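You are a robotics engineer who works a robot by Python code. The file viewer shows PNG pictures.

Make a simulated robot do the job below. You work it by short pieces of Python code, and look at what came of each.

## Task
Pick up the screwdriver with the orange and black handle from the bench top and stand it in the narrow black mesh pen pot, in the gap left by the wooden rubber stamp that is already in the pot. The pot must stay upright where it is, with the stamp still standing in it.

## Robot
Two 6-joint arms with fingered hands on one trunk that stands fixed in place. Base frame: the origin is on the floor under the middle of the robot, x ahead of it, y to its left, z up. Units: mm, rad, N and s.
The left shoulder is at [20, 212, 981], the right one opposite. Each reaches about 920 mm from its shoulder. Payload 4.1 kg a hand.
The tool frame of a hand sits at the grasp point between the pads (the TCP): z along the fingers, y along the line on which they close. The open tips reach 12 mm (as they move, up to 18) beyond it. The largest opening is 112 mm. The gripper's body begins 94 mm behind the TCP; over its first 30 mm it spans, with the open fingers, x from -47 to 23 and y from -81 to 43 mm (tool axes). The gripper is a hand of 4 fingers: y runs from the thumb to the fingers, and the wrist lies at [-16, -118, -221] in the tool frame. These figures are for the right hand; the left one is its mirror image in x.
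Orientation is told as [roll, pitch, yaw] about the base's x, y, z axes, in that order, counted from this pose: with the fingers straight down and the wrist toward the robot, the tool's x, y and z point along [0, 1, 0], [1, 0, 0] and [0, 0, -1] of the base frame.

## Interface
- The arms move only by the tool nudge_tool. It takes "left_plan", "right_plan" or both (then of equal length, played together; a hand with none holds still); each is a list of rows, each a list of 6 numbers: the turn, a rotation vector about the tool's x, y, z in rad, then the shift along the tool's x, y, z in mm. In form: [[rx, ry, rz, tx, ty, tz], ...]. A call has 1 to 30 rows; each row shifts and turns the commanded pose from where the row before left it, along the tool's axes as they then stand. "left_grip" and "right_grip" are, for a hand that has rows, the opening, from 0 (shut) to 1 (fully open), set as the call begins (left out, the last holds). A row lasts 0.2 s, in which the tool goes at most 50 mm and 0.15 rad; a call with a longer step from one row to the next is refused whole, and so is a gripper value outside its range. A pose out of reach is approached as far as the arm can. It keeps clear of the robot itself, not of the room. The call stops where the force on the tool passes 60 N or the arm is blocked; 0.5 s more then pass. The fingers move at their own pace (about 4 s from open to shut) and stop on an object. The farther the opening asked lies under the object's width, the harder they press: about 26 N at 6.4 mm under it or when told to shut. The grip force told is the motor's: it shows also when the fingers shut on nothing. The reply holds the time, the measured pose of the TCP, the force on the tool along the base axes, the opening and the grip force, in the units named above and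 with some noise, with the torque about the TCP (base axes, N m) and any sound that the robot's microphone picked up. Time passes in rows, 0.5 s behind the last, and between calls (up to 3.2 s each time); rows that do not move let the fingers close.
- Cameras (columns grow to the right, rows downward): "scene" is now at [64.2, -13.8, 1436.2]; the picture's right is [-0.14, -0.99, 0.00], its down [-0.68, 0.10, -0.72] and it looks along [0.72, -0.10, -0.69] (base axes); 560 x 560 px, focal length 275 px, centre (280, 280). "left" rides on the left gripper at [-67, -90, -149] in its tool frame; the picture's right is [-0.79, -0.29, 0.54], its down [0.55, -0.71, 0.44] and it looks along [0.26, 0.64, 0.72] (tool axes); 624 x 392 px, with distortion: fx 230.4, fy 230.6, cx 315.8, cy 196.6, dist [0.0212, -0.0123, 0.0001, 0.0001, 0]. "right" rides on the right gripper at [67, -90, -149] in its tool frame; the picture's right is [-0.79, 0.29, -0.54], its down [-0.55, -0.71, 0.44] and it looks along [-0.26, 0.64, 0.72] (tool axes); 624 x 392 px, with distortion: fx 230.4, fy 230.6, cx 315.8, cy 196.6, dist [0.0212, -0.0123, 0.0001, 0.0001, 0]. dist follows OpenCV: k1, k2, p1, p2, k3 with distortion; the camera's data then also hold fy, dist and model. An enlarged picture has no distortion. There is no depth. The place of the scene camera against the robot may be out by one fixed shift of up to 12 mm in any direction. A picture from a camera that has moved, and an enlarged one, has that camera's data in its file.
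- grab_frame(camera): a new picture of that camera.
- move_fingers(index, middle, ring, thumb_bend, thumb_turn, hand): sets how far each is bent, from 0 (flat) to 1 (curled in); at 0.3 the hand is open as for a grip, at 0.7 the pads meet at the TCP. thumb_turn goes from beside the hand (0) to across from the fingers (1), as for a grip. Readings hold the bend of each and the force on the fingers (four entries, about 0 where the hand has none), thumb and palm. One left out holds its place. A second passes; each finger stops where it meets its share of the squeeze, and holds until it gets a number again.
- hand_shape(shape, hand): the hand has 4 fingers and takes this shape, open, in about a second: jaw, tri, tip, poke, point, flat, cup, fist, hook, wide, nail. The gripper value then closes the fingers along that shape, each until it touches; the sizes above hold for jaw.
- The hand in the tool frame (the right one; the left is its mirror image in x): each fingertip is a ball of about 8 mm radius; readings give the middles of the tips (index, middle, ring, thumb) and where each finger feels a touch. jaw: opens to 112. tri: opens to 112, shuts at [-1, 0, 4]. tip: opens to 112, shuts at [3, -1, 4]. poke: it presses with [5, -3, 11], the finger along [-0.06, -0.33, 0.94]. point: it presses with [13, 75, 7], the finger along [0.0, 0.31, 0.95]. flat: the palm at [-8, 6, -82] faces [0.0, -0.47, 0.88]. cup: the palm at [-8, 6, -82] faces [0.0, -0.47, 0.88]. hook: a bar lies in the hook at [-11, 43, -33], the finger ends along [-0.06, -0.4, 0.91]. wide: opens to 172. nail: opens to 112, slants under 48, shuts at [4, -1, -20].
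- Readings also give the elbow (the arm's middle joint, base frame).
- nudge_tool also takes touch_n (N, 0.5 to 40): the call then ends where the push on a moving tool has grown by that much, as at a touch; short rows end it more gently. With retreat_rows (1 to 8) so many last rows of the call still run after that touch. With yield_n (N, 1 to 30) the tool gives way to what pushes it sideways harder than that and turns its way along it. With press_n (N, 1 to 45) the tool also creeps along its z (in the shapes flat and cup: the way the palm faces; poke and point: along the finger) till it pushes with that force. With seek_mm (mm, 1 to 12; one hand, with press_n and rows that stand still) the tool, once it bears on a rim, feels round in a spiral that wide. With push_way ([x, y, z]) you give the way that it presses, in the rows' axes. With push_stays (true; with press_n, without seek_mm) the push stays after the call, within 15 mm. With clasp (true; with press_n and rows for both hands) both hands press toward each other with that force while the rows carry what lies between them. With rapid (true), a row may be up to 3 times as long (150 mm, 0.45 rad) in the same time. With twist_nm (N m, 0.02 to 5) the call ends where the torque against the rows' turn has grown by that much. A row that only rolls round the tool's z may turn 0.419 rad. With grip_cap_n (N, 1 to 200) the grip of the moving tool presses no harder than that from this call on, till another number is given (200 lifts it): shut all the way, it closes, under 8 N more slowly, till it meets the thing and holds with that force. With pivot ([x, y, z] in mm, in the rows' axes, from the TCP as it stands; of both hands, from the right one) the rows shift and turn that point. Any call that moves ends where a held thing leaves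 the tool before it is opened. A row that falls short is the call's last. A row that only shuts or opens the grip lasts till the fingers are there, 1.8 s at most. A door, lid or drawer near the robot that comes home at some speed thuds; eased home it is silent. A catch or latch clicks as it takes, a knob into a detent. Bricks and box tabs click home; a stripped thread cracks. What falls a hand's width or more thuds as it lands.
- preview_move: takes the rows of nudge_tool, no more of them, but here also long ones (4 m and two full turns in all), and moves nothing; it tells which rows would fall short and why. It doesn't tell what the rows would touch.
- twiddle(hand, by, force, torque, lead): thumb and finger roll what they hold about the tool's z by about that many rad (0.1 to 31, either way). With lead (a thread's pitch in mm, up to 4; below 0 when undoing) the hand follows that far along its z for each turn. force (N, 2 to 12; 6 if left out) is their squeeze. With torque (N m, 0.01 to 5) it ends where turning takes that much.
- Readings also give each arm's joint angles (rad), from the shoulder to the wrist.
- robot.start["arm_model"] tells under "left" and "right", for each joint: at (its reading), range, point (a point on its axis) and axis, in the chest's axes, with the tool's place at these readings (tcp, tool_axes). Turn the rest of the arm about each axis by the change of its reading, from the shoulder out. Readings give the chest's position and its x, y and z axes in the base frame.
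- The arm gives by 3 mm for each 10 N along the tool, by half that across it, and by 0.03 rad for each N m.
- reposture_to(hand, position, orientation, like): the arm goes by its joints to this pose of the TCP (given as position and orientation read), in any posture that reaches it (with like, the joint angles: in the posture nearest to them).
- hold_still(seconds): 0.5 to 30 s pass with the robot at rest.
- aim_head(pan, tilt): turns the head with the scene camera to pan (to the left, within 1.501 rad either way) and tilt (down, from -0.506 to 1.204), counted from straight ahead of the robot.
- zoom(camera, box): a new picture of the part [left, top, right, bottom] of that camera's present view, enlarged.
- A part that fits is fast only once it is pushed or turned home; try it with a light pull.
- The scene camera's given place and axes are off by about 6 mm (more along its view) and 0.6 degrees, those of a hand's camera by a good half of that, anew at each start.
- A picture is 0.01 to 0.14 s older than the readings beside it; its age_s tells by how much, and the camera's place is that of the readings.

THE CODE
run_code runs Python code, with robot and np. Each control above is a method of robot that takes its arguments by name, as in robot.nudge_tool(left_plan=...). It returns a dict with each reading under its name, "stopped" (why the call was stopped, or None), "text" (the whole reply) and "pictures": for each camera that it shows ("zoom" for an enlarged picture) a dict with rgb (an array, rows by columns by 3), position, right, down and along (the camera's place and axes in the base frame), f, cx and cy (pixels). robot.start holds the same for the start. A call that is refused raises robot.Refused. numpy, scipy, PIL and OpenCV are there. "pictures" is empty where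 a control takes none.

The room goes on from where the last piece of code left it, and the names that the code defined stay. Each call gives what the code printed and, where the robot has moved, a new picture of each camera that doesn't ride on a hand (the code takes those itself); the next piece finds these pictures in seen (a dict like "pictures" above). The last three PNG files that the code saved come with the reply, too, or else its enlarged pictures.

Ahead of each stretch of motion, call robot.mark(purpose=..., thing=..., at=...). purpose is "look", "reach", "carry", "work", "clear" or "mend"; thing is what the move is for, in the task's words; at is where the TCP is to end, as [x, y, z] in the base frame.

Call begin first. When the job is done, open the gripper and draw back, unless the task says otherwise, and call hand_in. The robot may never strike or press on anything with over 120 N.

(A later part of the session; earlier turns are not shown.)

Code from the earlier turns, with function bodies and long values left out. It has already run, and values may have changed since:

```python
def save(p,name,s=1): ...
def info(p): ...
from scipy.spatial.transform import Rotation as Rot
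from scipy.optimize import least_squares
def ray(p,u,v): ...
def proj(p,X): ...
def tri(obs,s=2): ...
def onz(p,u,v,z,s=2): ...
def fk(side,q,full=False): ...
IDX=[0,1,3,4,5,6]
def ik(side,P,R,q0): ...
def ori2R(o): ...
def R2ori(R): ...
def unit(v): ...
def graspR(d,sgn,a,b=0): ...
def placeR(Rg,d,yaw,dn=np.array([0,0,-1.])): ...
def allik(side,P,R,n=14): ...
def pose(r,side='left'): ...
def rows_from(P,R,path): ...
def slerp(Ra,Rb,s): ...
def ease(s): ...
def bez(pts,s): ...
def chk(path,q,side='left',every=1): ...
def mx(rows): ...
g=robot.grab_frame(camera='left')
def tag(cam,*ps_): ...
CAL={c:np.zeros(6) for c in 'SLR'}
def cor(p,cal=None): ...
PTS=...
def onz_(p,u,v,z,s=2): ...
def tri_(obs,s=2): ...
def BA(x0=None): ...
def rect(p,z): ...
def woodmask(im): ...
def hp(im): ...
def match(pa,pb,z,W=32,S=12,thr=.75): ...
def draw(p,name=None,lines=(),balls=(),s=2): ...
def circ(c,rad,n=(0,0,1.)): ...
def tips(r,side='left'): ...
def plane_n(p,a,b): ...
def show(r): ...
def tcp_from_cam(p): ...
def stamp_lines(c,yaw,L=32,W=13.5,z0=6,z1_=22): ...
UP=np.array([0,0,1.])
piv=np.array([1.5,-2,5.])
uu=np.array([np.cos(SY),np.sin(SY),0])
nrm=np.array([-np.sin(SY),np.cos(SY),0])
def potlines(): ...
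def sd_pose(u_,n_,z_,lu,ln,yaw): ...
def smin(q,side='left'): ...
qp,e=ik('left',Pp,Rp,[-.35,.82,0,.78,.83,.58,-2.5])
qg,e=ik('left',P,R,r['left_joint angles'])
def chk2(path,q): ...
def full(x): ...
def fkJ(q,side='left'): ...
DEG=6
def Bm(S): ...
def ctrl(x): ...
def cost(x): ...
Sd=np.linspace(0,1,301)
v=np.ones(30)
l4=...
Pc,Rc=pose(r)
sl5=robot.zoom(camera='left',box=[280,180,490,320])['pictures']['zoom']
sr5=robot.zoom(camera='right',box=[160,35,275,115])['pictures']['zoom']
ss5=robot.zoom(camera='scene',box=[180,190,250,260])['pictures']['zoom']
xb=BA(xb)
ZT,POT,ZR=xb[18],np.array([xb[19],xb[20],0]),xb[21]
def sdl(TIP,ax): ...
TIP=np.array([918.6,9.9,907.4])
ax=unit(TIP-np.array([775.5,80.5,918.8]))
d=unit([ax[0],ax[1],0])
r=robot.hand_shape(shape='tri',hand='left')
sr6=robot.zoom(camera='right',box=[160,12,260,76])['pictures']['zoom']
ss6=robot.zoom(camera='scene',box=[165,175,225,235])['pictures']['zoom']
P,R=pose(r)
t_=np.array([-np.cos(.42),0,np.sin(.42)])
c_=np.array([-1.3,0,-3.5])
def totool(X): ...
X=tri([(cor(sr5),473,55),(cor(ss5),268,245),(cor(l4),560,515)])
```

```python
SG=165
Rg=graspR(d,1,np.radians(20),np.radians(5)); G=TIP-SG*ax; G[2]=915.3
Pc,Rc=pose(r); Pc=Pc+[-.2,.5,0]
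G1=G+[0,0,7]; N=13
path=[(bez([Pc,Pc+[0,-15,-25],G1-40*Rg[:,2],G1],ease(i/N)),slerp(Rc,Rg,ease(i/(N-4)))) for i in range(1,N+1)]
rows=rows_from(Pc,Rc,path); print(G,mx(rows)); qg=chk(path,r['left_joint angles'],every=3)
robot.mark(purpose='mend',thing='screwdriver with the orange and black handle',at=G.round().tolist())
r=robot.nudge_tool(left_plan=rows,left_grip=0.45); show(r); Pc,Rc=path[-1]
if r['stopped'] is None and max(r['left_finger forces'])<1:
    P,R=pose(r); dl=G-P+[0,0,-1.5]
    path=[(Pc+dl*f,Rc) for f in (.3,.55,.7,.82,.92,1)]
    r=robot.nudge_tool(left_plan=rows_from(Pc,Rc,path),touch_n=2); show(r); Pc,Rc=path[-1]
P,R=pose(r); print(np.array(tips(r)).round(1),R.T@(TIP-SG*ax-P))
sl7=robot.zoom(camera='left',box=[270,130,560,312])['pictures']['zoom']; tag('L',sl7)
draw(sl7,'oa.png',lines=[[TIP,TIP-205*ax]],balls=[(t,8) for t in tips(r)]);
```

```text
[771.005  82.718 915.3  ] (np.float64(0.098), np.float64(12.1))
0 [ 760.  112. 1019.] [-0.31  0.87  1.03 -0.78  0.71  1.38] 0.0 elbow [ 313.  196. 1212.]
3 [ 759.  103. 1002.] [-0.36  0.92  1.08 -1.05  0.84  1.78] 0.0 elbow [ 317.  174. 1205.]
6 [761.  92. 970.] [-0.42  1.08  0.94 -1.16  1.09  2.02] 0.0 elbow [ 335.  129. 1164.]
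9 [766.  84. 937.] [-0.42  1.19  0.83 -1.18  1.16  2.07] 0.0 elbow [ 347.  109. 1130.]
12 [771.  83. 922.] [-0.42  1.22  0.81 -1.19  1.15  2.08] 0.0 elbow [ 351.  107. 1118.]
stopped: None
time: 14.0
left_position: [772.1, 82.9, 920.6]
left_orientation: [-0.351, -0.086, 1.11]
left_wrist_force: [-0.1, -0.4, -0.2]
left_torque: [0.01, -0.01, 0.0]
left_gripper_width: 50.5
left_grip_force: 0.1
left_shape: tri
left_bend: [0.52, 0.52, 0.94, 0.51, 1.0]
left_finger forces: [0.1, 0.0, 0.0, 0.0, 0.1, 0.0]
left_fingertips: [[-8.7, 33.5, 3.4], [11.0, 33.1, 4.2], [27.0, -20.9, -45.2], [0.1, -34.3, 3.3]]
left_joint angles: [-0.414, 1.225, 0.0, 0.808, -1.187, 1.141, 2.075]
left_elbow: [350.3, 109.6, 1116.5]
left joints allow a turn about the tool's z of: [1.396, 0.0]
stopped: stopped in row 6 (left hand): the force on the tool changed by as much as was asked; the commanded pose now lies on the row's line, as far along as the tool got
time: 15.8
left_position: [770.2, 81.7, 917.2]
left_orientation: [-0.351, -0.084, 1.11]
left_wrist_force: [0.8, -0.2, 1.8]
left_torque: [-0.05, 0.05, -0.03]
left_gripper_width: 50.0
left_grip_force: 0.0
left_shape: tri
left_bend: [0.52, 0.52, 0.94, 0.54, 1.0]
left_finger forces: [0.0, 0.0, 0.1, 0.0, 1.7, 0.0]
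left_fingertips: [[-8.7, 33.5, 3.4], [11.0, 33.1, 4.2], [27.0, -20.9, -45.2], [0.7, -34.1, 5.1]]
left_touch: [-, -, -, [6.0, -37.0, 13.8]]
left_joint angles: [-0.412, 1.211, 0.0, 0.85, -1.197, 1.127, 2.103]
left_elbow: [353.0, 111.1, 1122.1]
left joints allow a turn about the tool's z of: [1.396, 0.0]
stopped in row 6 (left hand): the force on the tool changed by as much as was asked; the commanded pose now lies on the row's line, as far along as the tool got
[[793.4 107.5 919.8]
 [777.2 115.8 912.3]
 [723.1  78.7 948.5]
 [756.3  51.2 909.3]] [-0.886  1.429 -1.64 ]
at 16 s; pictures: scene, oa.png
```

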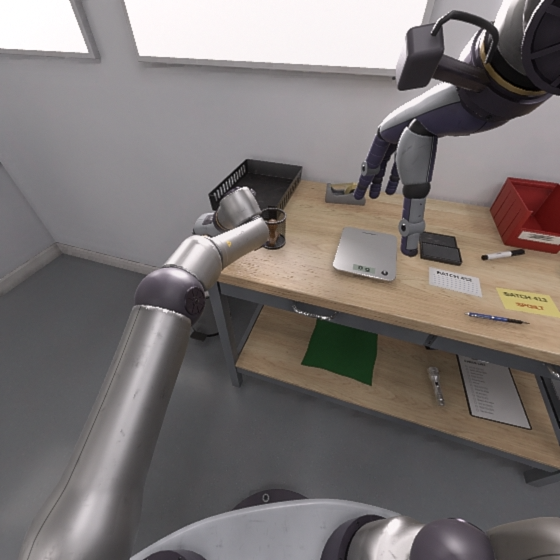

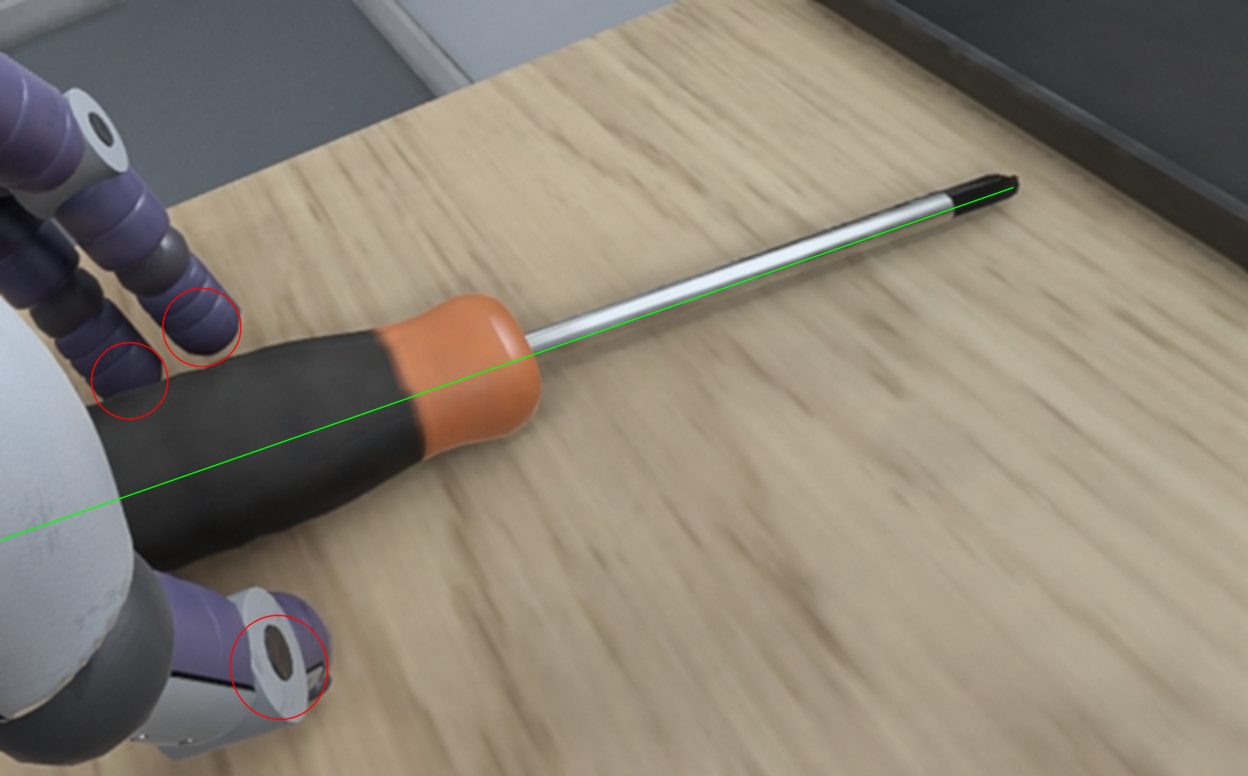

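```python
robot.mark(purpose='mend',thing='screwdriver with the orange and black handle',at=(P+1.8*R[:,1]).round().tolist())
r=robot.nudge_tool(left_plan=[[0,0,0,0,1.8,0]]+[[0]*6]*7,left_grip=0.0,grip_cap_n=11); show(r)
P,R=pose(r); print(np.array(tips(r)).round(1),R.T@(TIP-SG*ax-P))
sl8=robot.zoom(camera='left',box=[270,130,560,312])['pictures']['zoom']; tag('L',sl8)
draw(sl8,'oa.png',lines=[[TIP,TIP-205*ax]],balls=[(t,8) for t in tips(r)]);
```

```text
stopped: None
time: 17.9
left_position: [770.8, 83.7, 915.9]
left_orientation: [-0.351, -0.086, 1.11]
left_wrist_force: [1.9, 0.5, 0.8]
left_mean force: [-0.08, -0.02, 0.4]
left_torque: [-0.02, -0.01, 0.05]
left_gripper_width: 26.7
left_grip_force: 10.9
left_shape: tri
left_bend: [0.61, 0.62, 1.0, 0.59, 1.0]
left_finger forces: [6.6, 4.0, 0.0, 0.0, 10.3, 0.1]
left_fingertips: [[-8.0, 19.3, 4.3], [11.1, 20.8, 4.5], [27.2, -22.9, -56.3], [-0.1, -23.9, 2.9]]
left_touch: [[-8.1, 15.6, 5.0], [9.6, 15.3, 1.2], -, [-0.5, -16.8, 3.1]]
left_joint angles: [-0.41, 1.21, 0.0, 0.857, -1.203, 1.126, 2.108]
left_elbow: [351.1, 112.6, 1121.4]
left joints allow a turn about the tool's z of: [1.396, 0.0]
[[787.5  97.  916.3]
 [772.4 106.8 909.7]
 [718.8  79.9 957.3]
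 [761.3  62.1 911.2]] [-1.722 -0.506 -2.898]
at 18 s; pictures: scene, oa.png
```

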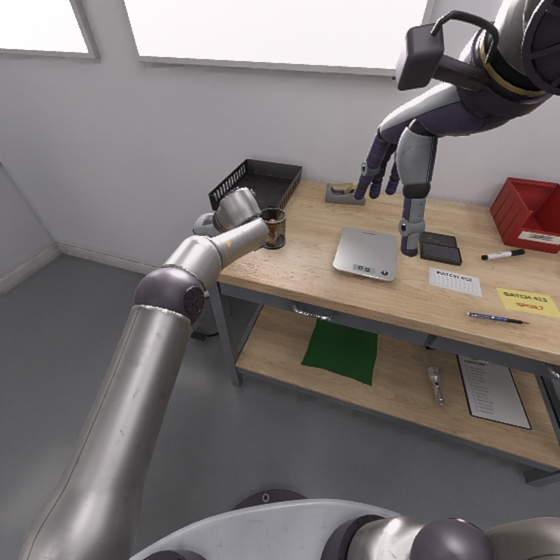

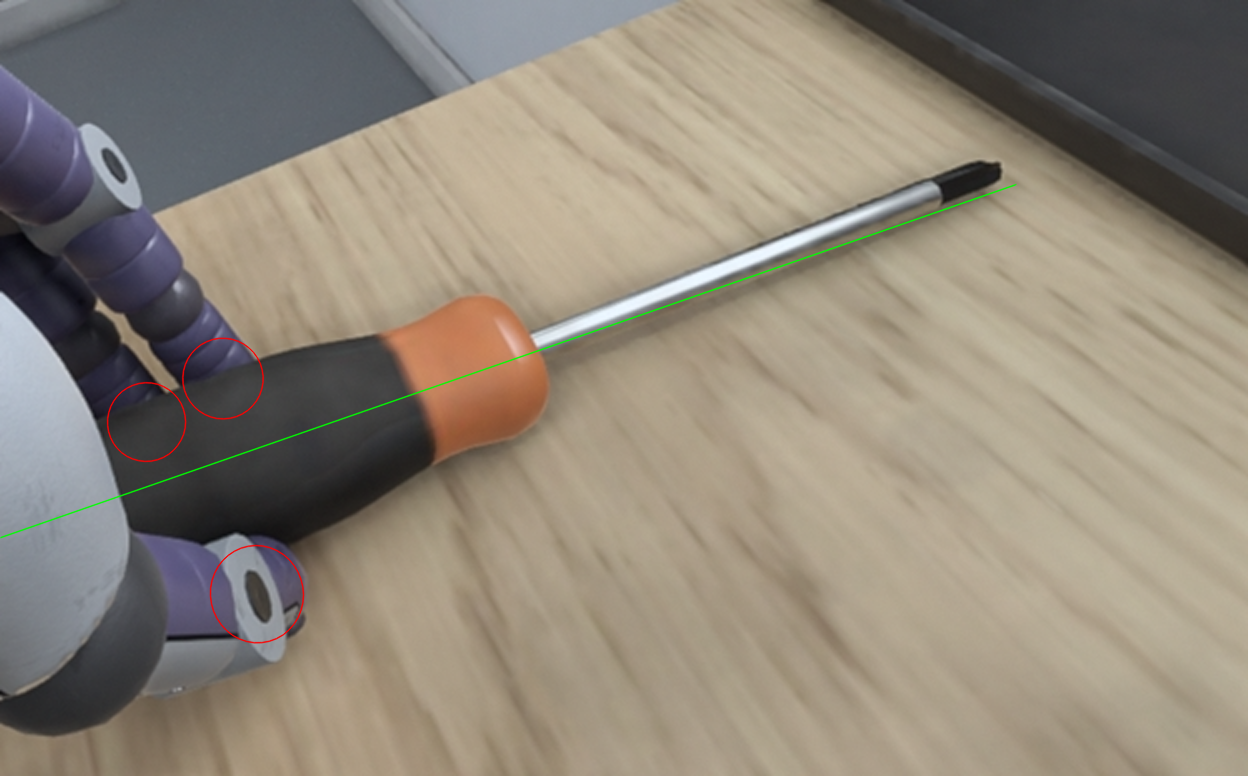

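```python
Pc,Rc=pose(r)
path=[(Pc+UP*h,Rc) for h in (4,11,19,26,30)]
robot.mark(purpose='carry',thing='screwdriver with the orange and black handle',at=path[-1][0].round().tolist())
r=robot.nudge_tool(left_plan=rows_from(Pc,Rc,path)); show(r); Pc,Rc=path[-1]
sl9=robot.zoom(camera='left',box=[270,130,560,312])['pictures']['zoom']; tag('L',sl9)
draw(sl9,'oa.png',balls=[(t,8) for t in tips(r)]);
zr9=robot.zoom(camera='right',box=[170,50,310,140])['pictures']['zoom']; tag('R',zr9); save(zr9,'ob.png',2)
```

```text
stopped: None
time: 19.4
left_position: [771.1, 83.4, 945.0]
left_orientation: [-0.349, -0.087, 1.109]
left_wrist_force: [-0.2, 0.0, -0.8]
left_torque: [0.05, 0.02, 0.0]
left_gripper_width: 26.5
left_grip_force: 11.0
left_shape: tri
left_bend: [0.61, 0.62, 1.0, 0.6, 1.0]
left_finger forces: [5.8, 3.4, 0.0, 0.1, 10.2, 0.1]
left_fingertips: [[-8.0, 19.3, 4.3], [11.4, 18.8, 3.6], [27.4, -23.5, -62.5], [0.9, -24.0, 3.2]]
left_touch: [[-8.1, 15.4, 5.2], [9.2, 14.1, 0.3], -, [0.0, -16.8, 3.0]]
left_joint angles: [-0.429, 1.227, 0.0, 0.719, -1.147, 1.189, 1.993]
left_elbow: [347.5, 101.7, 1118.2]
left joints allow a turn about the tool's z of: [2.094, 0.0]
at 19 s; pictures: scene, oa.png, ob.png
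```

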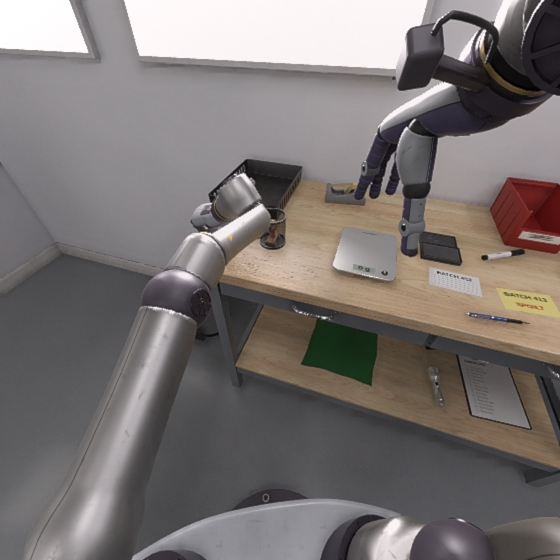

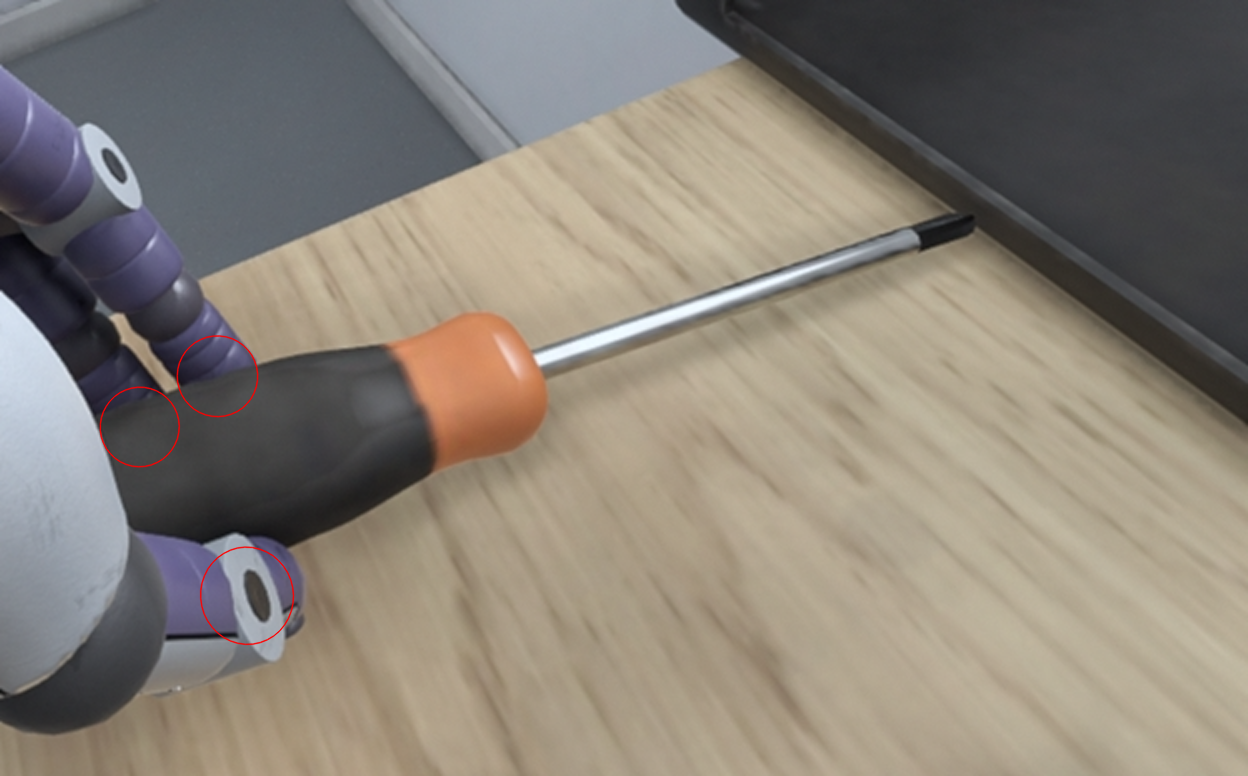

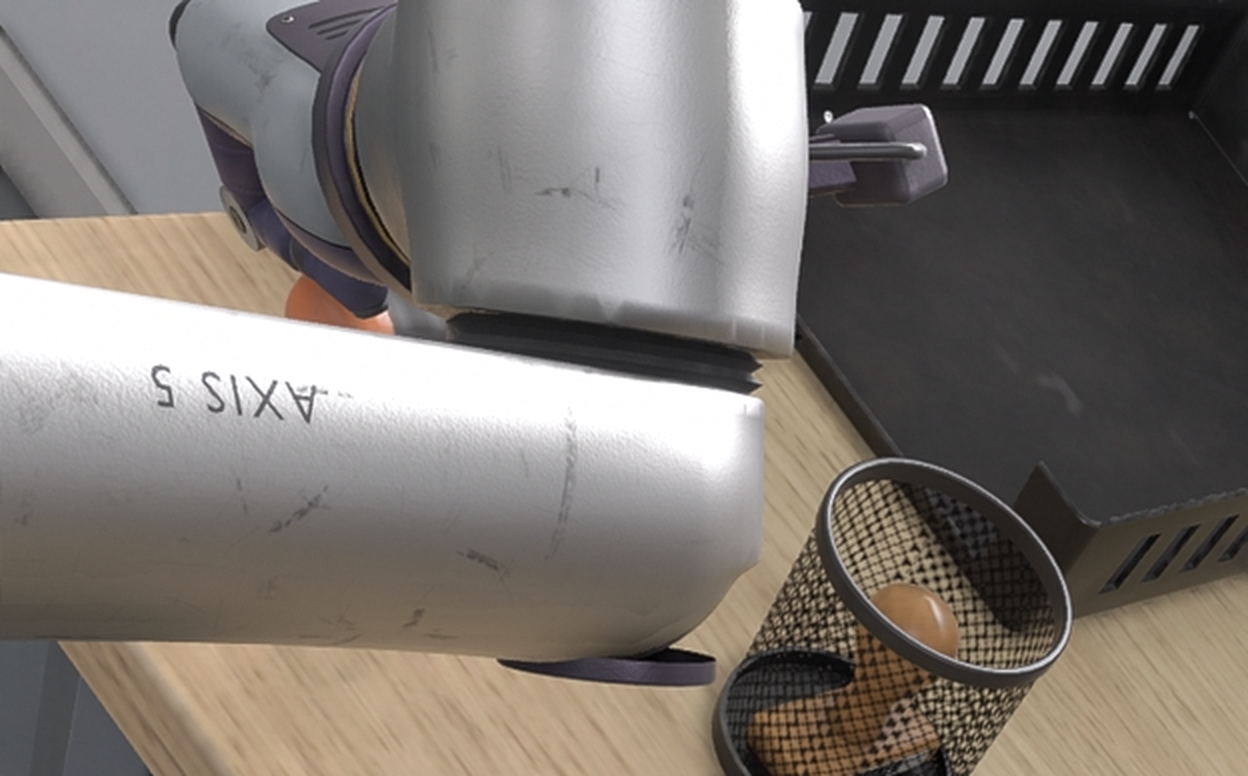

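```python
g=robot.zoom(camera='left',box=[270,130,560,312]); print(g['text'],g['taken']); sl10=g['pictures']['zoom']; tag('L',sl10)
piv=np.array([-1.7,-1.5,-3.])
def tip_tool(p,u,v,L=SG):
    P_,R_=tcp_from_cam(p); o,dd=ray(cor(p),u/2,v/2); ts=np.linspace(170,320,3000); k=np.argmin(np.abs(np.linalg.norm(o+ts[:,None]*dd-(P_+R_@piv),axis=1)-L)); X=o+ts[k]*dd; T=R_.T@(X-P_)
    return T,X,np.degrees(np.arctan2(T[2]-piv[2],piv[0]-T[0]))
print(tip_tool(sl7,1018,182),tip_tool(sl8,1001,168),tip_tool(sl9,974,222),sep='\n')
save(sl10,'oa.png',2)
```

```text
Traceback (most recent call last):
  File "code31", line 1, in <module>
    g=robot.zoom(camera='left',box=[270,130,560,312]); print(g['text'],g['taken']); sl10=g['pictures']['zoom']; tag('L',sl10)
                                                                       ~^^^^^^^^^
KeyError: 'taken'
at 19 s; pictures: 072_zoom.png
```

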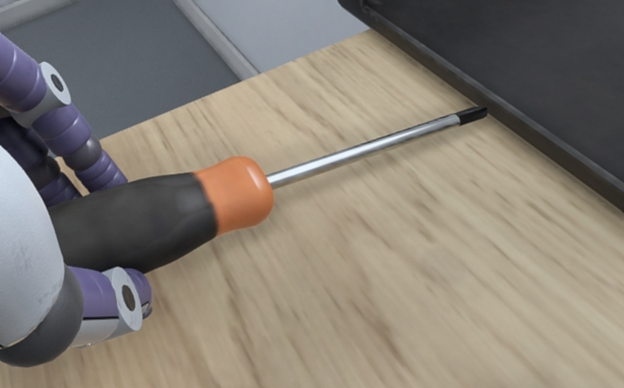

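```python
piv=np.array([-1.7,-1.5,-3.])
def tip_tool(p,u,v,L=SG):
    P_,R_=tcp_from_cam(p); o,dd=ray(cor(p),u/2,v/2); ts=np.linspace(170,320,3000); k=np.argmin(np.abs(np.linalg.norm(o+ts[:,None]*dd-(P_+R_@piv),axis=1)-L)); X=o+ts[k]*dd; T=R_.T@(X-P_)
    return T,X,np.degrees(np.arctan2(T[2]-piv[2],piv[0]-T[0]))
print(tip_tool(sl7,1018,182),tip_tool(sl8,1001,168),tip_tool(sl9,974,222),sep='\n')
r=robot.hold_still(seconds=1.0); show(r)
sl10=robot.zoom(camera='left',box=[270,130,560,312])['pictures']['zoom']; tag('L',sl10); save(sl10,'oa.png',2)
```

```text
(array([-152.237,   -2.455,   64.562]), array([917.733,   9.384, 909.681]), np.float64(24.171008784187723))
(array([-152.276,    1.574,   64.425]), array([918.416,  13.029, 910.23 ]), np.float64(24.12199341986095))
(array([-146.185,   -0.017,   76.654]), array([917.663,  12.118, 924.672]), np.float64(28.867817171625298))
stopped: None
time: 20.4
left_position: [771.5, 81.7, 945.7]
left_orientation: [-0.349, -0.087, 1.109]
left_wrist_force: [0.0, 0.0, -0.8]
left_mean force: [-0.25, -0.1, -0.89]
left_torque: [0.0, 0.03, -0.01]
left_gripper_width: 26.5
left_grip_force: 11.1
left_shape: tri
left_bend: [0.61, 0.62, 1.0, 0.6, 1.0]
left_finger forces: [5.8, 3.5, 0.0, 0.1, 10.1, 0.0]
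left_fingertips: [[-8.0, 19.3, 4.3], [11.4, 18.8, 3.6], [27.4, -23.5, -62.5], [0.9, -24.0, 3.2]]
left_touch: [[-8.4, 15.5, 4.9], [8.5, 14.3, 1.0], -, [0.5, -17.8, 2.8]]
left_joint angles: [-0.429, 1.227, 0.0, 0.719, -1.147, 1.189, 1.993]
left_elbow: [347.5, 101.7, 1118.2]
at 20 s; pictures: scene, oa.png
```

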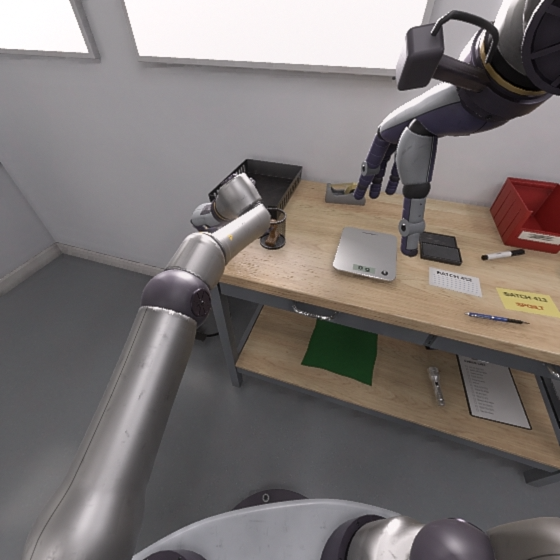

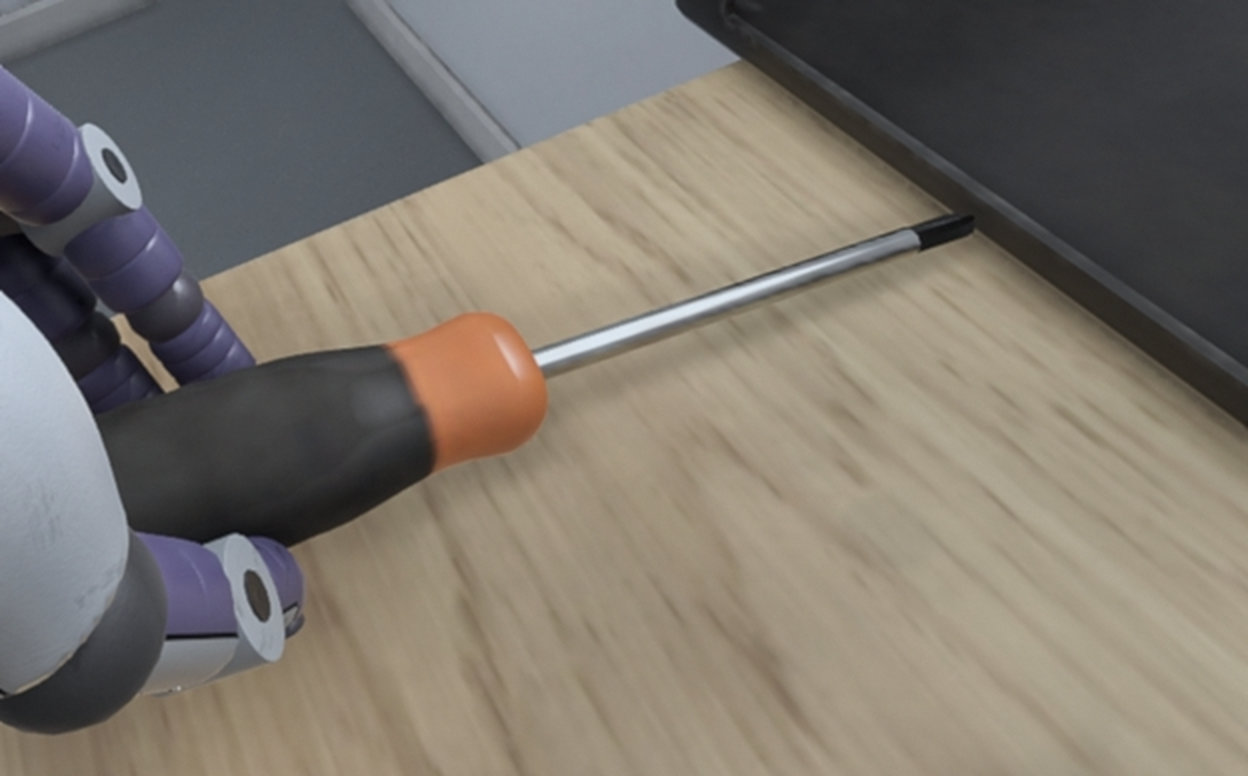

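```python
tT=unit([-np.cos(np.radians(27.5)),0.01,np.sin(np.radians(27.5))]); tipT=piv+SG*tT
YAW=-2
for args in [(0,27,ZR+25,-12,8),(0,25,ZR-40,-7,8),(0,20,ZT+3,0,9)]:
    Pp,Rp=sd_pose(*args,YAW); q,e=ik('left',Pp,Rp,qp); print(Pp.round(),q[IDX].round(2),round(e,1),round(smin(q),3))
Pp,Rp=sd_pose(0,27,ZR+25,-12,8,-5); qp,e=ik('left',Pp,Rp,qp)
P,R=pose(r); P=np.array([771.1,82.8,945.5]); qg,e=ik('left',P,R,r['left_joint angles'])
x0=np.array([qg[IDX]+(qp-qg)[IDX]*k/DEG for k in range(1,DEG)]).ravel()
so=least_squares(cost,x0,max_nfev=40)
Qd=Bm(Sd)@ctrl(so.x); Fd=[fkJ(full(q)) for q in Qd]
dw=np.array([np.linalg.norm(Rot.from_matrix(b[1]@a[1].T).as_rotvec()) for a,b in zip(Fd[:-1],Fd[1:])]); dp=np.array([np.linalg.norm(b[0]-a[0]) for a,b in zip(Fd[:-1],Fd[1:])]); print(dw.sum(),dp.sum())
arc=np.r_[0,np.cumsum(np.hypot(dw/.15,dp/30))]
Sk=np.interp(np.cumsum(v)/v.sum()*arc[-1],arc,Sd); path=[fk('left',full(q)) for q in Bm(Sk)@ctrl(so.x)]
path=[(p,Rot.from_matrix(r_).as_matrix()) for p,r_ in path]
chk2(path,qg); rows=rows_from(P,R,path); print(mx(rows))
pv=robot.preview_move(left_plan=rows)['text']; print(pv)
```

```text
[ 762.  -26. 1185.] [-0.41  0.79  0.83  0.65  0.41 -2.18] 0.0 -0.163
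[ 774.  -33. 1122.] [-0.39  0.88  0.81  0.64  0.44 -2.18] 0.0 -0.17
[ 791.  -43. 1068.] [-0.37  1.03  0.62  0.49  0.56 -1.99] 0.0 -0.165
3.0643562286271964 318.5745851144825
0 [771.  84. 950.] [-0.43  1.2   0.76 -1.15  1.16  1.99] 0.0 -0.1 tip [917.   9. 932.] cam [ 733.  -13. 1105.] wrist [ 628.    8. 1142.] elb [ 348.  107. 1126.]
1 [770.  86. 959.] [-0.42  1.15  0.83 -1.14  1.11  1.97] 0.0 -0.12 tip [912.   4. 942.] cam [ 728.   -6. 1116.] wrist [ 624.   20. 1153.] elb [ 344.  118. 1143.]
2 [767.  89. 974.] [-0.41  1.07  0.91 -1.11  1.04  1.92] 0.0 -0.14 tip [903.  -3. 958.] cam [ 720.    4. 1133.] wrist [ 618.   39. 1169.] elb [ 336.  134. 1164.]
3 [764.  93. 991.] [-0.39  1.    0.97 -1.07  0.96  1.83] 0.0 -0.15 tip [892. -12. 978.] cam [ 710.   17. 1152.] wrist [ 611.   61. 1188.] elb [ 328.  150. 1183.]
4 [ 762.   96. 1008.] [-0.38  0.95  1.   -1.01  0.88  1.72] 0.0 -0.15 tip [879. -20. 998.] cam [ 701.   30. 1171.] wrist [ 606.   83. 1205.] elb [ 321.  164. 1198.]
5 [ 760.   99. 1023.] [-0.36  0.91  1.01 -0.94  0.82  1.59] 0.0 -0.15 tip [ 866.  -28. 1017.] cam [ 691.   41. 1187.] wrist [ 602.  105. 1219.] elb [ 314.  175. 1208.]
6 [ 759.  101. 1038.] [-0.35  0.87  1.01 -0.86  0.76  1.43] 0.0 -0.14 tip [ 851.  -36. 1033.] cam [ 681.   52. 1200.] wrist [ 599.  124. 1230.] elb [ 310.  185. 1216.]
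7 [ 758.  103. 1050.] [-0.34  0.85  1.   -0.77  0.71  1.26] 0.0 -0.14 tip [ 834.  -44. 1047.] cam [ 671.   61. 1210.] wrist [ 596.  141. 1239.] elb [ 306.  193. 1221.]
8 [ 758.  103. 1061.] [-0.33  0.83  0.99 -0.68  0.67  1.08] 0.0 -0.14 tip [ 818.  -51. 1057.] cam [ 661.   68. 1217.] wrist [ 594.  156. 1244.] elb [ 303.  199. 1224.]
9 [ 758.  102. 1070.] [-0.32  0.82  0.97 -0.58  0.63  0.89] 0.0 -0.14 tip [ 802.  -57. 1064.] cam [ 652.   73. 1220.] wrist [ 593.  167. 1248.] elb [ 302.  203. 1226.]
10 [ 759.  100. 1078.] [-0.31  0.81  0.95 -0.5   0.59  0.71] 0.0 -0.14 tip [ 787.  -62. 1068.] cam [ 642.   77. 1222.] wrist [ 592.  176. 1250.] elb [ 301.  206. 1228.]
11 [ 761.   97. 1086.] [-0.31  0.81  0.93 -0.41  0.56  0.52] 0.0 -0.14 tip [ 774.  -67. 1070.] cam [ 634.   80. 1222.] wrist [ 591.  181. 1252.] elb [ 300.  207. 1228.]
12 [ 763.   94. 1094.] [-0.31  0.81  0.91 -0.33  0.53  0.35] 0.0 -0.14 tip [ 763.  -70. 1070.] cam [ 626.   81. 1220.] wrist [ 591.  185. 1253.] elb [ 300.  208. 1228.]
13 [ 765.   89. 1101.] [-0.31  0.81  0.89 -0.26  0.51  0.17] 0.0 -0.14 tip [ 754.  -72. 1068.] cam [ 620.   82. 1218.] wrist [ 591.  186. 1254.] elb [ 300.  207. 1228.]
14 [ 768.   84. 1109.] [-0.31  0.81  0.86 -0.19  0.49  0.01] 0.0 -0.15 tip [ 748.  -74. 1066.] cam [ 614.   81. 1215.] wrist [ 590.  185. 1255.] elb [ 301.  206. 1228.]
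15 [ 771.   78. 1118.] [-0.32  0.81  0.84 -0.12  0.47 -0.15] 0.0 -0.15 tip [ 744.  -76. 1064.] cam [ 610.   80. 1212.] wrist [ 589.  183. 1256.] elb [ 301.  204. 1228.]
16 [ 774.   71. 1127.] [-0.32  0.82  0.82 -0.06  0.46 -0.31] 0.0 -0.16 tip [ 741.  -77. 1061.] cam [ 606.   79. 1209.] wrist [ 589.  180. 1258.] elb [ 301.  202. 1228.]
17 [ 776.   64. 1136.] [-0.33  0.82  0.8   0.    0.44 -0.47] 0.0 -0.17 tip [ 740.  -77. 1059.] cam [ 603.   77. 1205.] wrist [ 588.  176. 1260.] elb [ 300.  199. 1228.]
18 [ 777.   57. 1145.] [-0.34  0.82  0.78  0.07  0.43 -0.63] 0.0 -0.17 tip [ 740.  -78. 1057.] cam [ 601.   75. 1202.] wrist [ 586.  172. 1261.] elb [ 300.  197. 1228.]
19 [ 778.   49. 1154.] [-0.35  0.82  0.77  0.13  0.43 -0.79] 0.0 -0.18 tip [ 742.  -77. 1055.] cam [ 599.   74. 1199.] wrist [ 585.  167. 1263.] elb [ 299.  194. 1229.]
20 [ 779.   41. 1162.] [-0.36  0.82  0.76  0.2   0.42 -0.95] 0.0 -0.19 tip [ 744.  -77. 1052.] cam [ 598.   72. 1195.] wrist [ 583.  162. 1264.] elb [ 298.  192. 1230.]
21 [ 778.   33. 1170.] [-0.36  0.82  0.75  0.27  0.42 -1.11] 0.0 -0.19 tip [ 747.  -76. 1050.] cam [ 597.   71. 1191.] wrist [ 581.  156. 1265.] elb [ 297.  191. 1231.]
22 [ 777.   24. 1177.] [-0.37  0.82  0.75  0.34  0.42 -1.29] 0.0 -0.18 tip [ 750.  -74. 1047.] cam [ 596.   70. 1187.] wrist [ 579.  151. 1265.] elb [ 296.  189. 1232.]
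23 [ 775.   16. 1182.] [-0.38  0.81  0.75  0.41  0.42 -1.46] 0.0 -0.17 tip [ 754.  -72. 1043.] cam [ 597.   70. 1182.] wrist [ 577.  146. 1264.] elb [ 294.  188. 1234.]
24 [ 772.    7. 1185.] [-0.38  0.81  0.75  0.49  0.43 -1.64] 0.0 -0.17 tip [ 758.  -69. 1039.] cam [ 597.   70. 1176.] wrist [ 574.  141. 1262.] elb [ 293.  188. 1235.]
25 [ 769.   -2. 1187.] [-0.39  0.81  0.76  0.56  0.44 -1.82] 0.0 -0.17 tip [ 763.  -67. 1035.] cam [ 599.   71. 1170.] wrist [ 572.  136. 1259.] elb [ 292.  188. 1236.]
26 [ 766.  -11. 1187.] [-0.39  0.8   0.77  0.62  0.45 -1.99] 0.0 -0.17 tip [ 769.  -64. 1031.] cam [ 601.   72. 1163.] wrist [ 571.  132. 1255.] elb [ 292.  187. 1236.]
27 [ 764.  -19. 1187.] [-0.39  0.81  0.78  0.67  0.47 -2.13] 0.0 -0.17 tip [ 774.  -61. 1027.] cam [ 604.   73. 1158.] wrist [ 570.  128. 1252.] elb [ 292.  187. 1236.]
28 [ 762.  -24. 1186.] [-0.39  0.81  0.78  0.7   0.48 -2.22] 0.0 -0.17 tip [ 778.  -59. 1025.] cam [ 606.   74. 1155.] wrist [ 570.  126. 1250.] elb [ 292.  187. 1236.]
29 [ 762.  -26. 1185.] [-0.39  0.81  0.78  0.71  0.49 -2.26] 0.0 -0.17 tip [ 780.  -59. 1025.] cam [ 607.   74. 1153.] wrist [ 570.  125. 1249.] elb [ 292.  186. 1236.]
(np.float64(0.12), np.float64(17.9))
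every row is in reach
left fingertips at the last pose, as now bent (base frame): [[761.0, -47.0, 1181.0], [767.0, -43.0, 1199.0], [714.0, 12.0, 1228.0], [766.0, -3.0, 1181.0]]
at 20 s; pictures: scene
```

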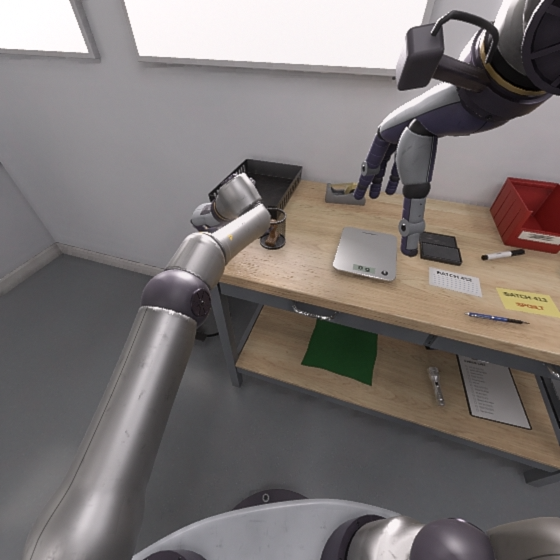

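```python
robot.mark(purpose='carry',thing='screwdriver with the orange and black handle',at=path[-1][0].round().tolist())
r=robot.nudge_tool(left_plan=rows); show(r); Pc,Rc=path[-1]; print(Pc,R2ori(Rc))
P,R=pose(r)
def views(bl=[340,80,624,280],br=[235,65,365,155],bs=[227,165,317,255]):
    a=robot.zoom(camera='left',box=bl)['pictures']['zoom']; tag('L',a)
    b=robot.zoom(camera='right',box=br)['pictures']['zoom']; tag('R',b)
    c=robot.zoom(camera='scene',box=bs)['pictures']['zoom']; tag('S',c)
    return a,b,c
V=views()
for p,n in zip(V,'abc'): draw(p,'o'+n+'.png',lines=potlines()[:2]+[[P+R@tipT,P+R@piv]])
```

```text
stopped: None
time: 26.9
left_position: [761.8, -24.1, 1185.8]
left_orientation: [1.245, -0.192, -1.658]
left_wrist_force: [1.1, -0.2, -0.6]
left_torque: [-0.03, 0.02, -0.04]
left_gripper_width: 26.5
left_grip_force: 11.1
left_shape: tri
left_bend: [0.61, 0.61, 1.0, 0.6, 1.0]
left_finger forces: [7.7, 3.3, 0.0, 0.0, 11.4, 0.0]
left_fingertips: [[-8.1, 21.0, 3.8], [11.3, 20.0, 4.1], [27.4, -23.5, -62.5], [0.9, -24.0, 3.2]]
left_touch: [[-7.9, 15.5, 4.5], [9.7, 14.7, 1.5], -, [-0.4, -17.1, 2.4]]
left_joint angles: [-0.387, 0.803, 0.0, 0.787, 0.71, 0.485, -2.26]
left_elbow: [288.5, 188.8, 1236.3]
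left joints allow a turn about the tool's z of: [0.349, -0.349]
[ 761.509  -25.814 1185.499] [ 1.243 -0.189 -1.662]
at 27 s; pictures: scene, oa.png, ob.png, oc.png
```

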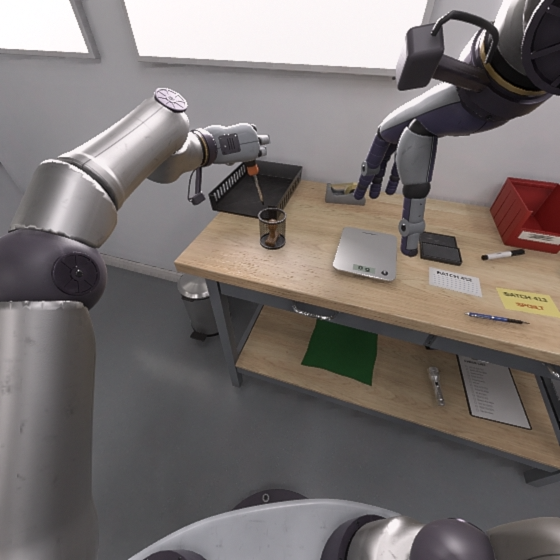

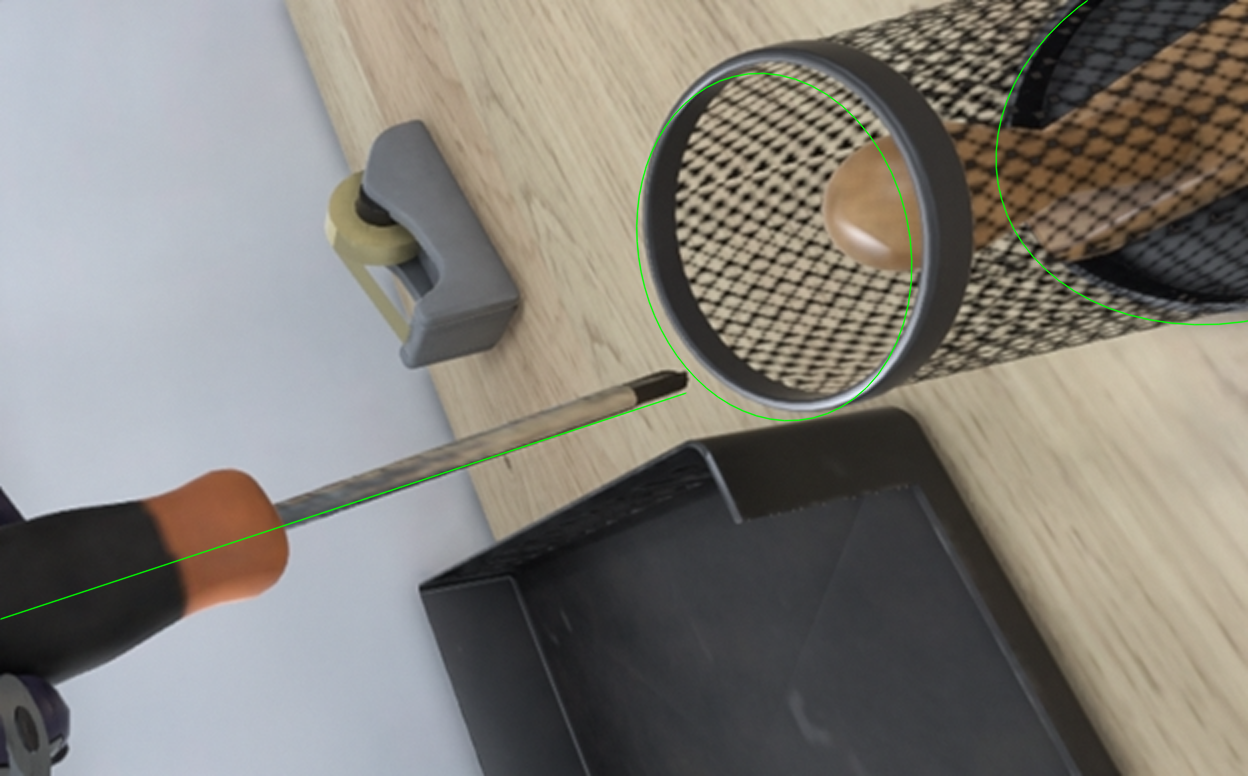

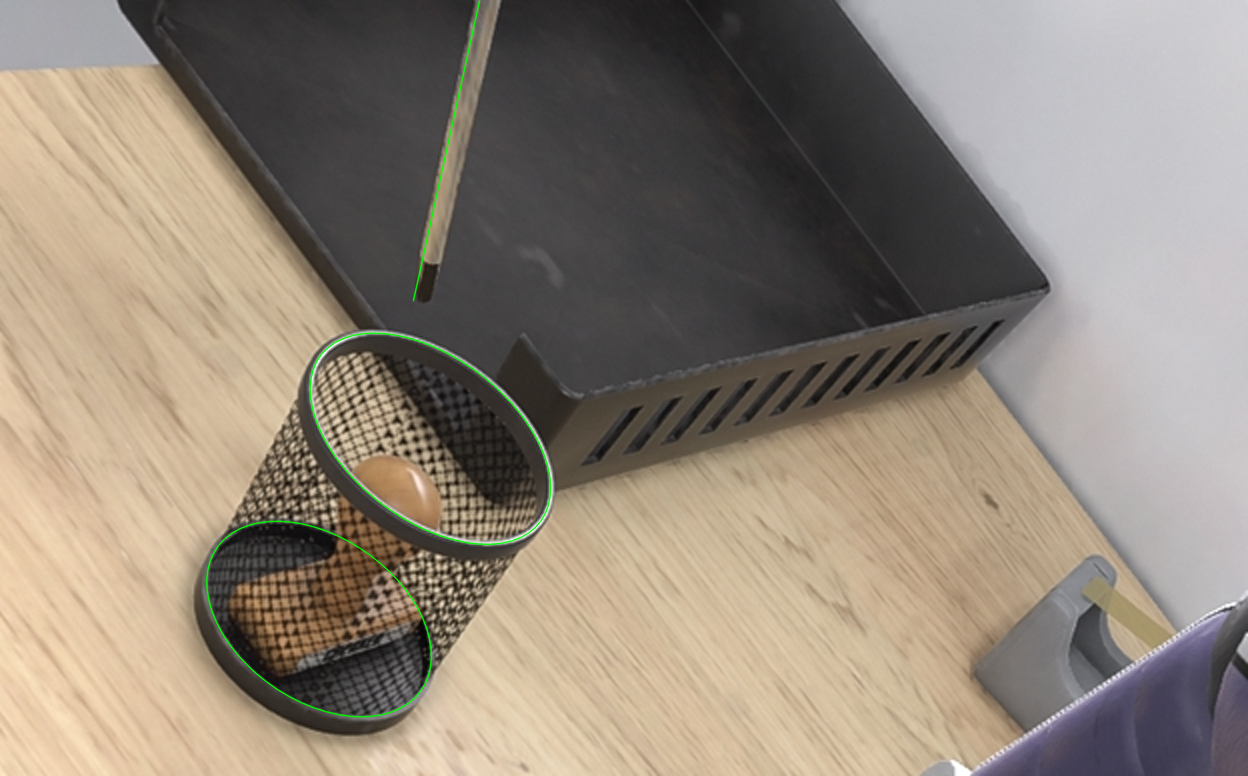

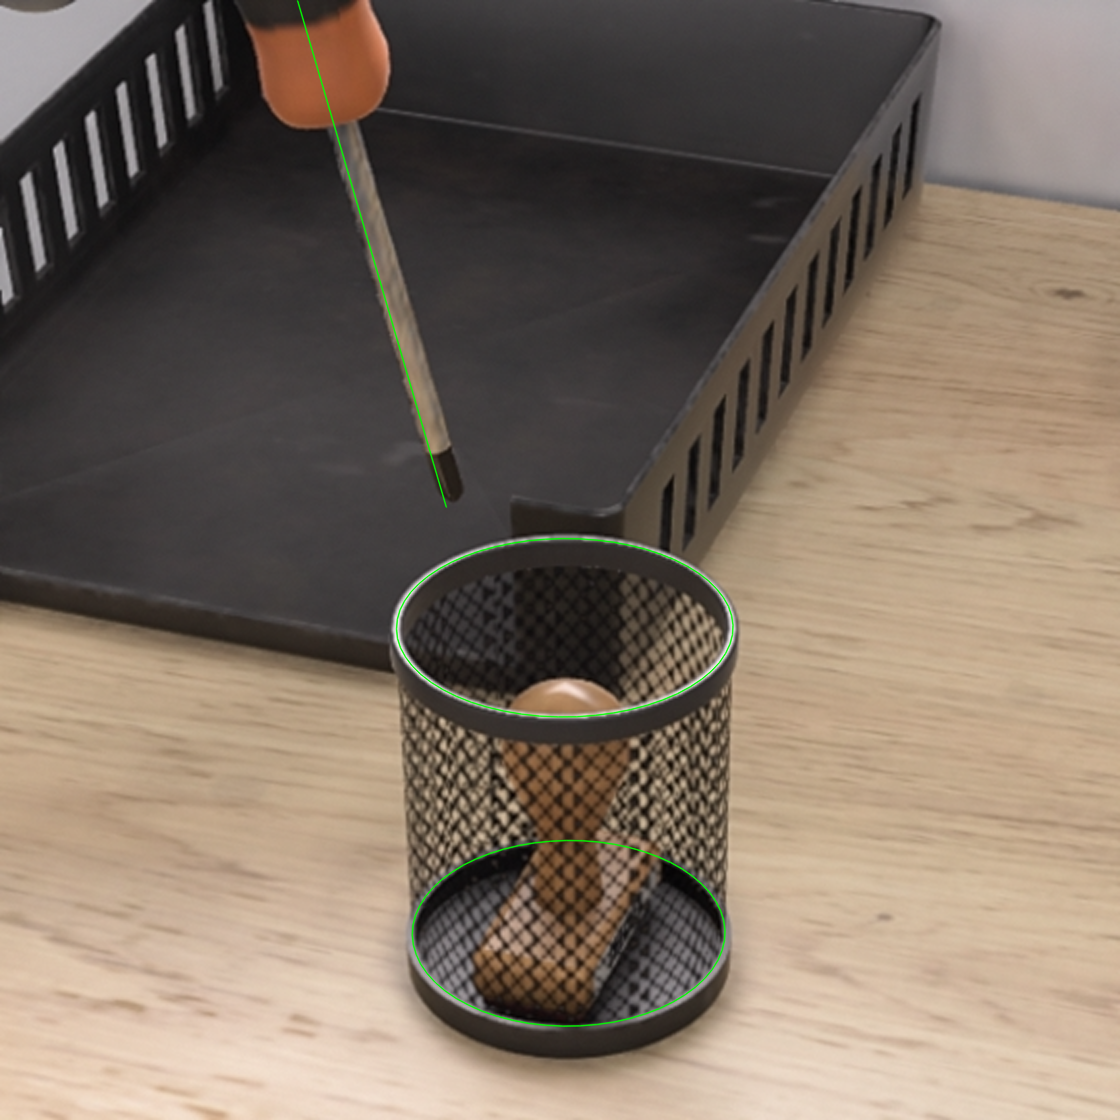

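```python
def register(p,name,rim=(),base=(),known=()):
    p['cam']=name
    def f(x):
        CAL[name]=CAL['L']+x*np.r_[1,1,1,.001,.001,.001]; q=cor(p); res=[x/np.r_[2.5,2.5,2.5,6,6,6]]
        for L_,z in ((rim,ZR),(base,xb[23])):
            if len(L_):
                t=np.linspace(0,2*np.pi,3000); uv=2*proj(q,POT+np.c_[39.3*np.cos(t),39.3*np.sin(t),np.full(t.size,z)])
                for a in L_:
                    k=min(np.argmin(np.linalg.norm(uv-a,axis=1)),2998); e=unit(uv[k+1]-uv[k]); w=np.array(a)-uv[k]; res.append([(e[0]*w[1]-e[1]*w[0])/2])
        for u,v_,X in known: res.append((2*proj(q,X)[0]-[u,v_])/3)
        return np.concatenate(res)
    s=least_squares(f,np.zeros(6),diff_step=None); f(s.x); print(name,s.x.round(1),np.sqrt(np.mean(s.fun**2)).round(2))
PX={n:tri([(cor(p),u,v_) for p,u,v_ in o])[0] for n,o in PTS.items()}
register(V[0],'M1',rim=[(647,210),(690,93),(785,54),(885,115),(930,240),(890,362),(800,403),(700,355)],base=[(1012,120),(1200,307)],known=[(740,522,PX['lip']),(700,447,PX['corR'])])
def potc(X): X=np.array(X)-POT; return np.array([X@uu,X@nrm,X[2]]).round(1)
T3=tri([(cor(V[0]),687,378),(cor(V[1]),423,302),(cor(V[2]),456,501)]); print(T3,potc(T3[0]))
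B3=tri([(cor(V[0]),632,393),(cor(V[1]),431,262),(cor(V[2]),440,450)]); print(B3,potc(B3[0]))
ns=np.array([plane_n(V[0],(632,393),(280,515)),plane_n(V[1],(431,262),(487,2)),plane_n(V[2],(440,450),(342,126))])
a3=np.linalg.svd(ns)[2][-1]; a3*=-np.sign(a3[2]); print(a3,R@tT,unit(T3[0]-P-R@piv)); print(R.T@(T3[0]-P),tipT,potc(P+R@tipT))
draw(V[0],'oa.png',lines=potlines());
```

```text
M1 [-1.7  2.2  0.8 -3.9 -2.   2.8] 0.48
(array([ 783.4,  -59.8, 1025.2]), [0.2, 0.1, 0.2]) [   3.5   27.1 1025.2]
(array([ 780.2,  -56.5, 1039.8]), [0.1, 0.1, 0.0]) [  -0.8   28.9 1039.8]
[ 0.128 -0.221 -0.967] [ 0.136 -0.211 -0.968] [ 0.15  -0.225 -0.963]
[-147.563    2.418   75.847] [-148.049    0.15    73.185] [   0.2   28.4 1025.2]
at 27 s; pictures: oa.png
```

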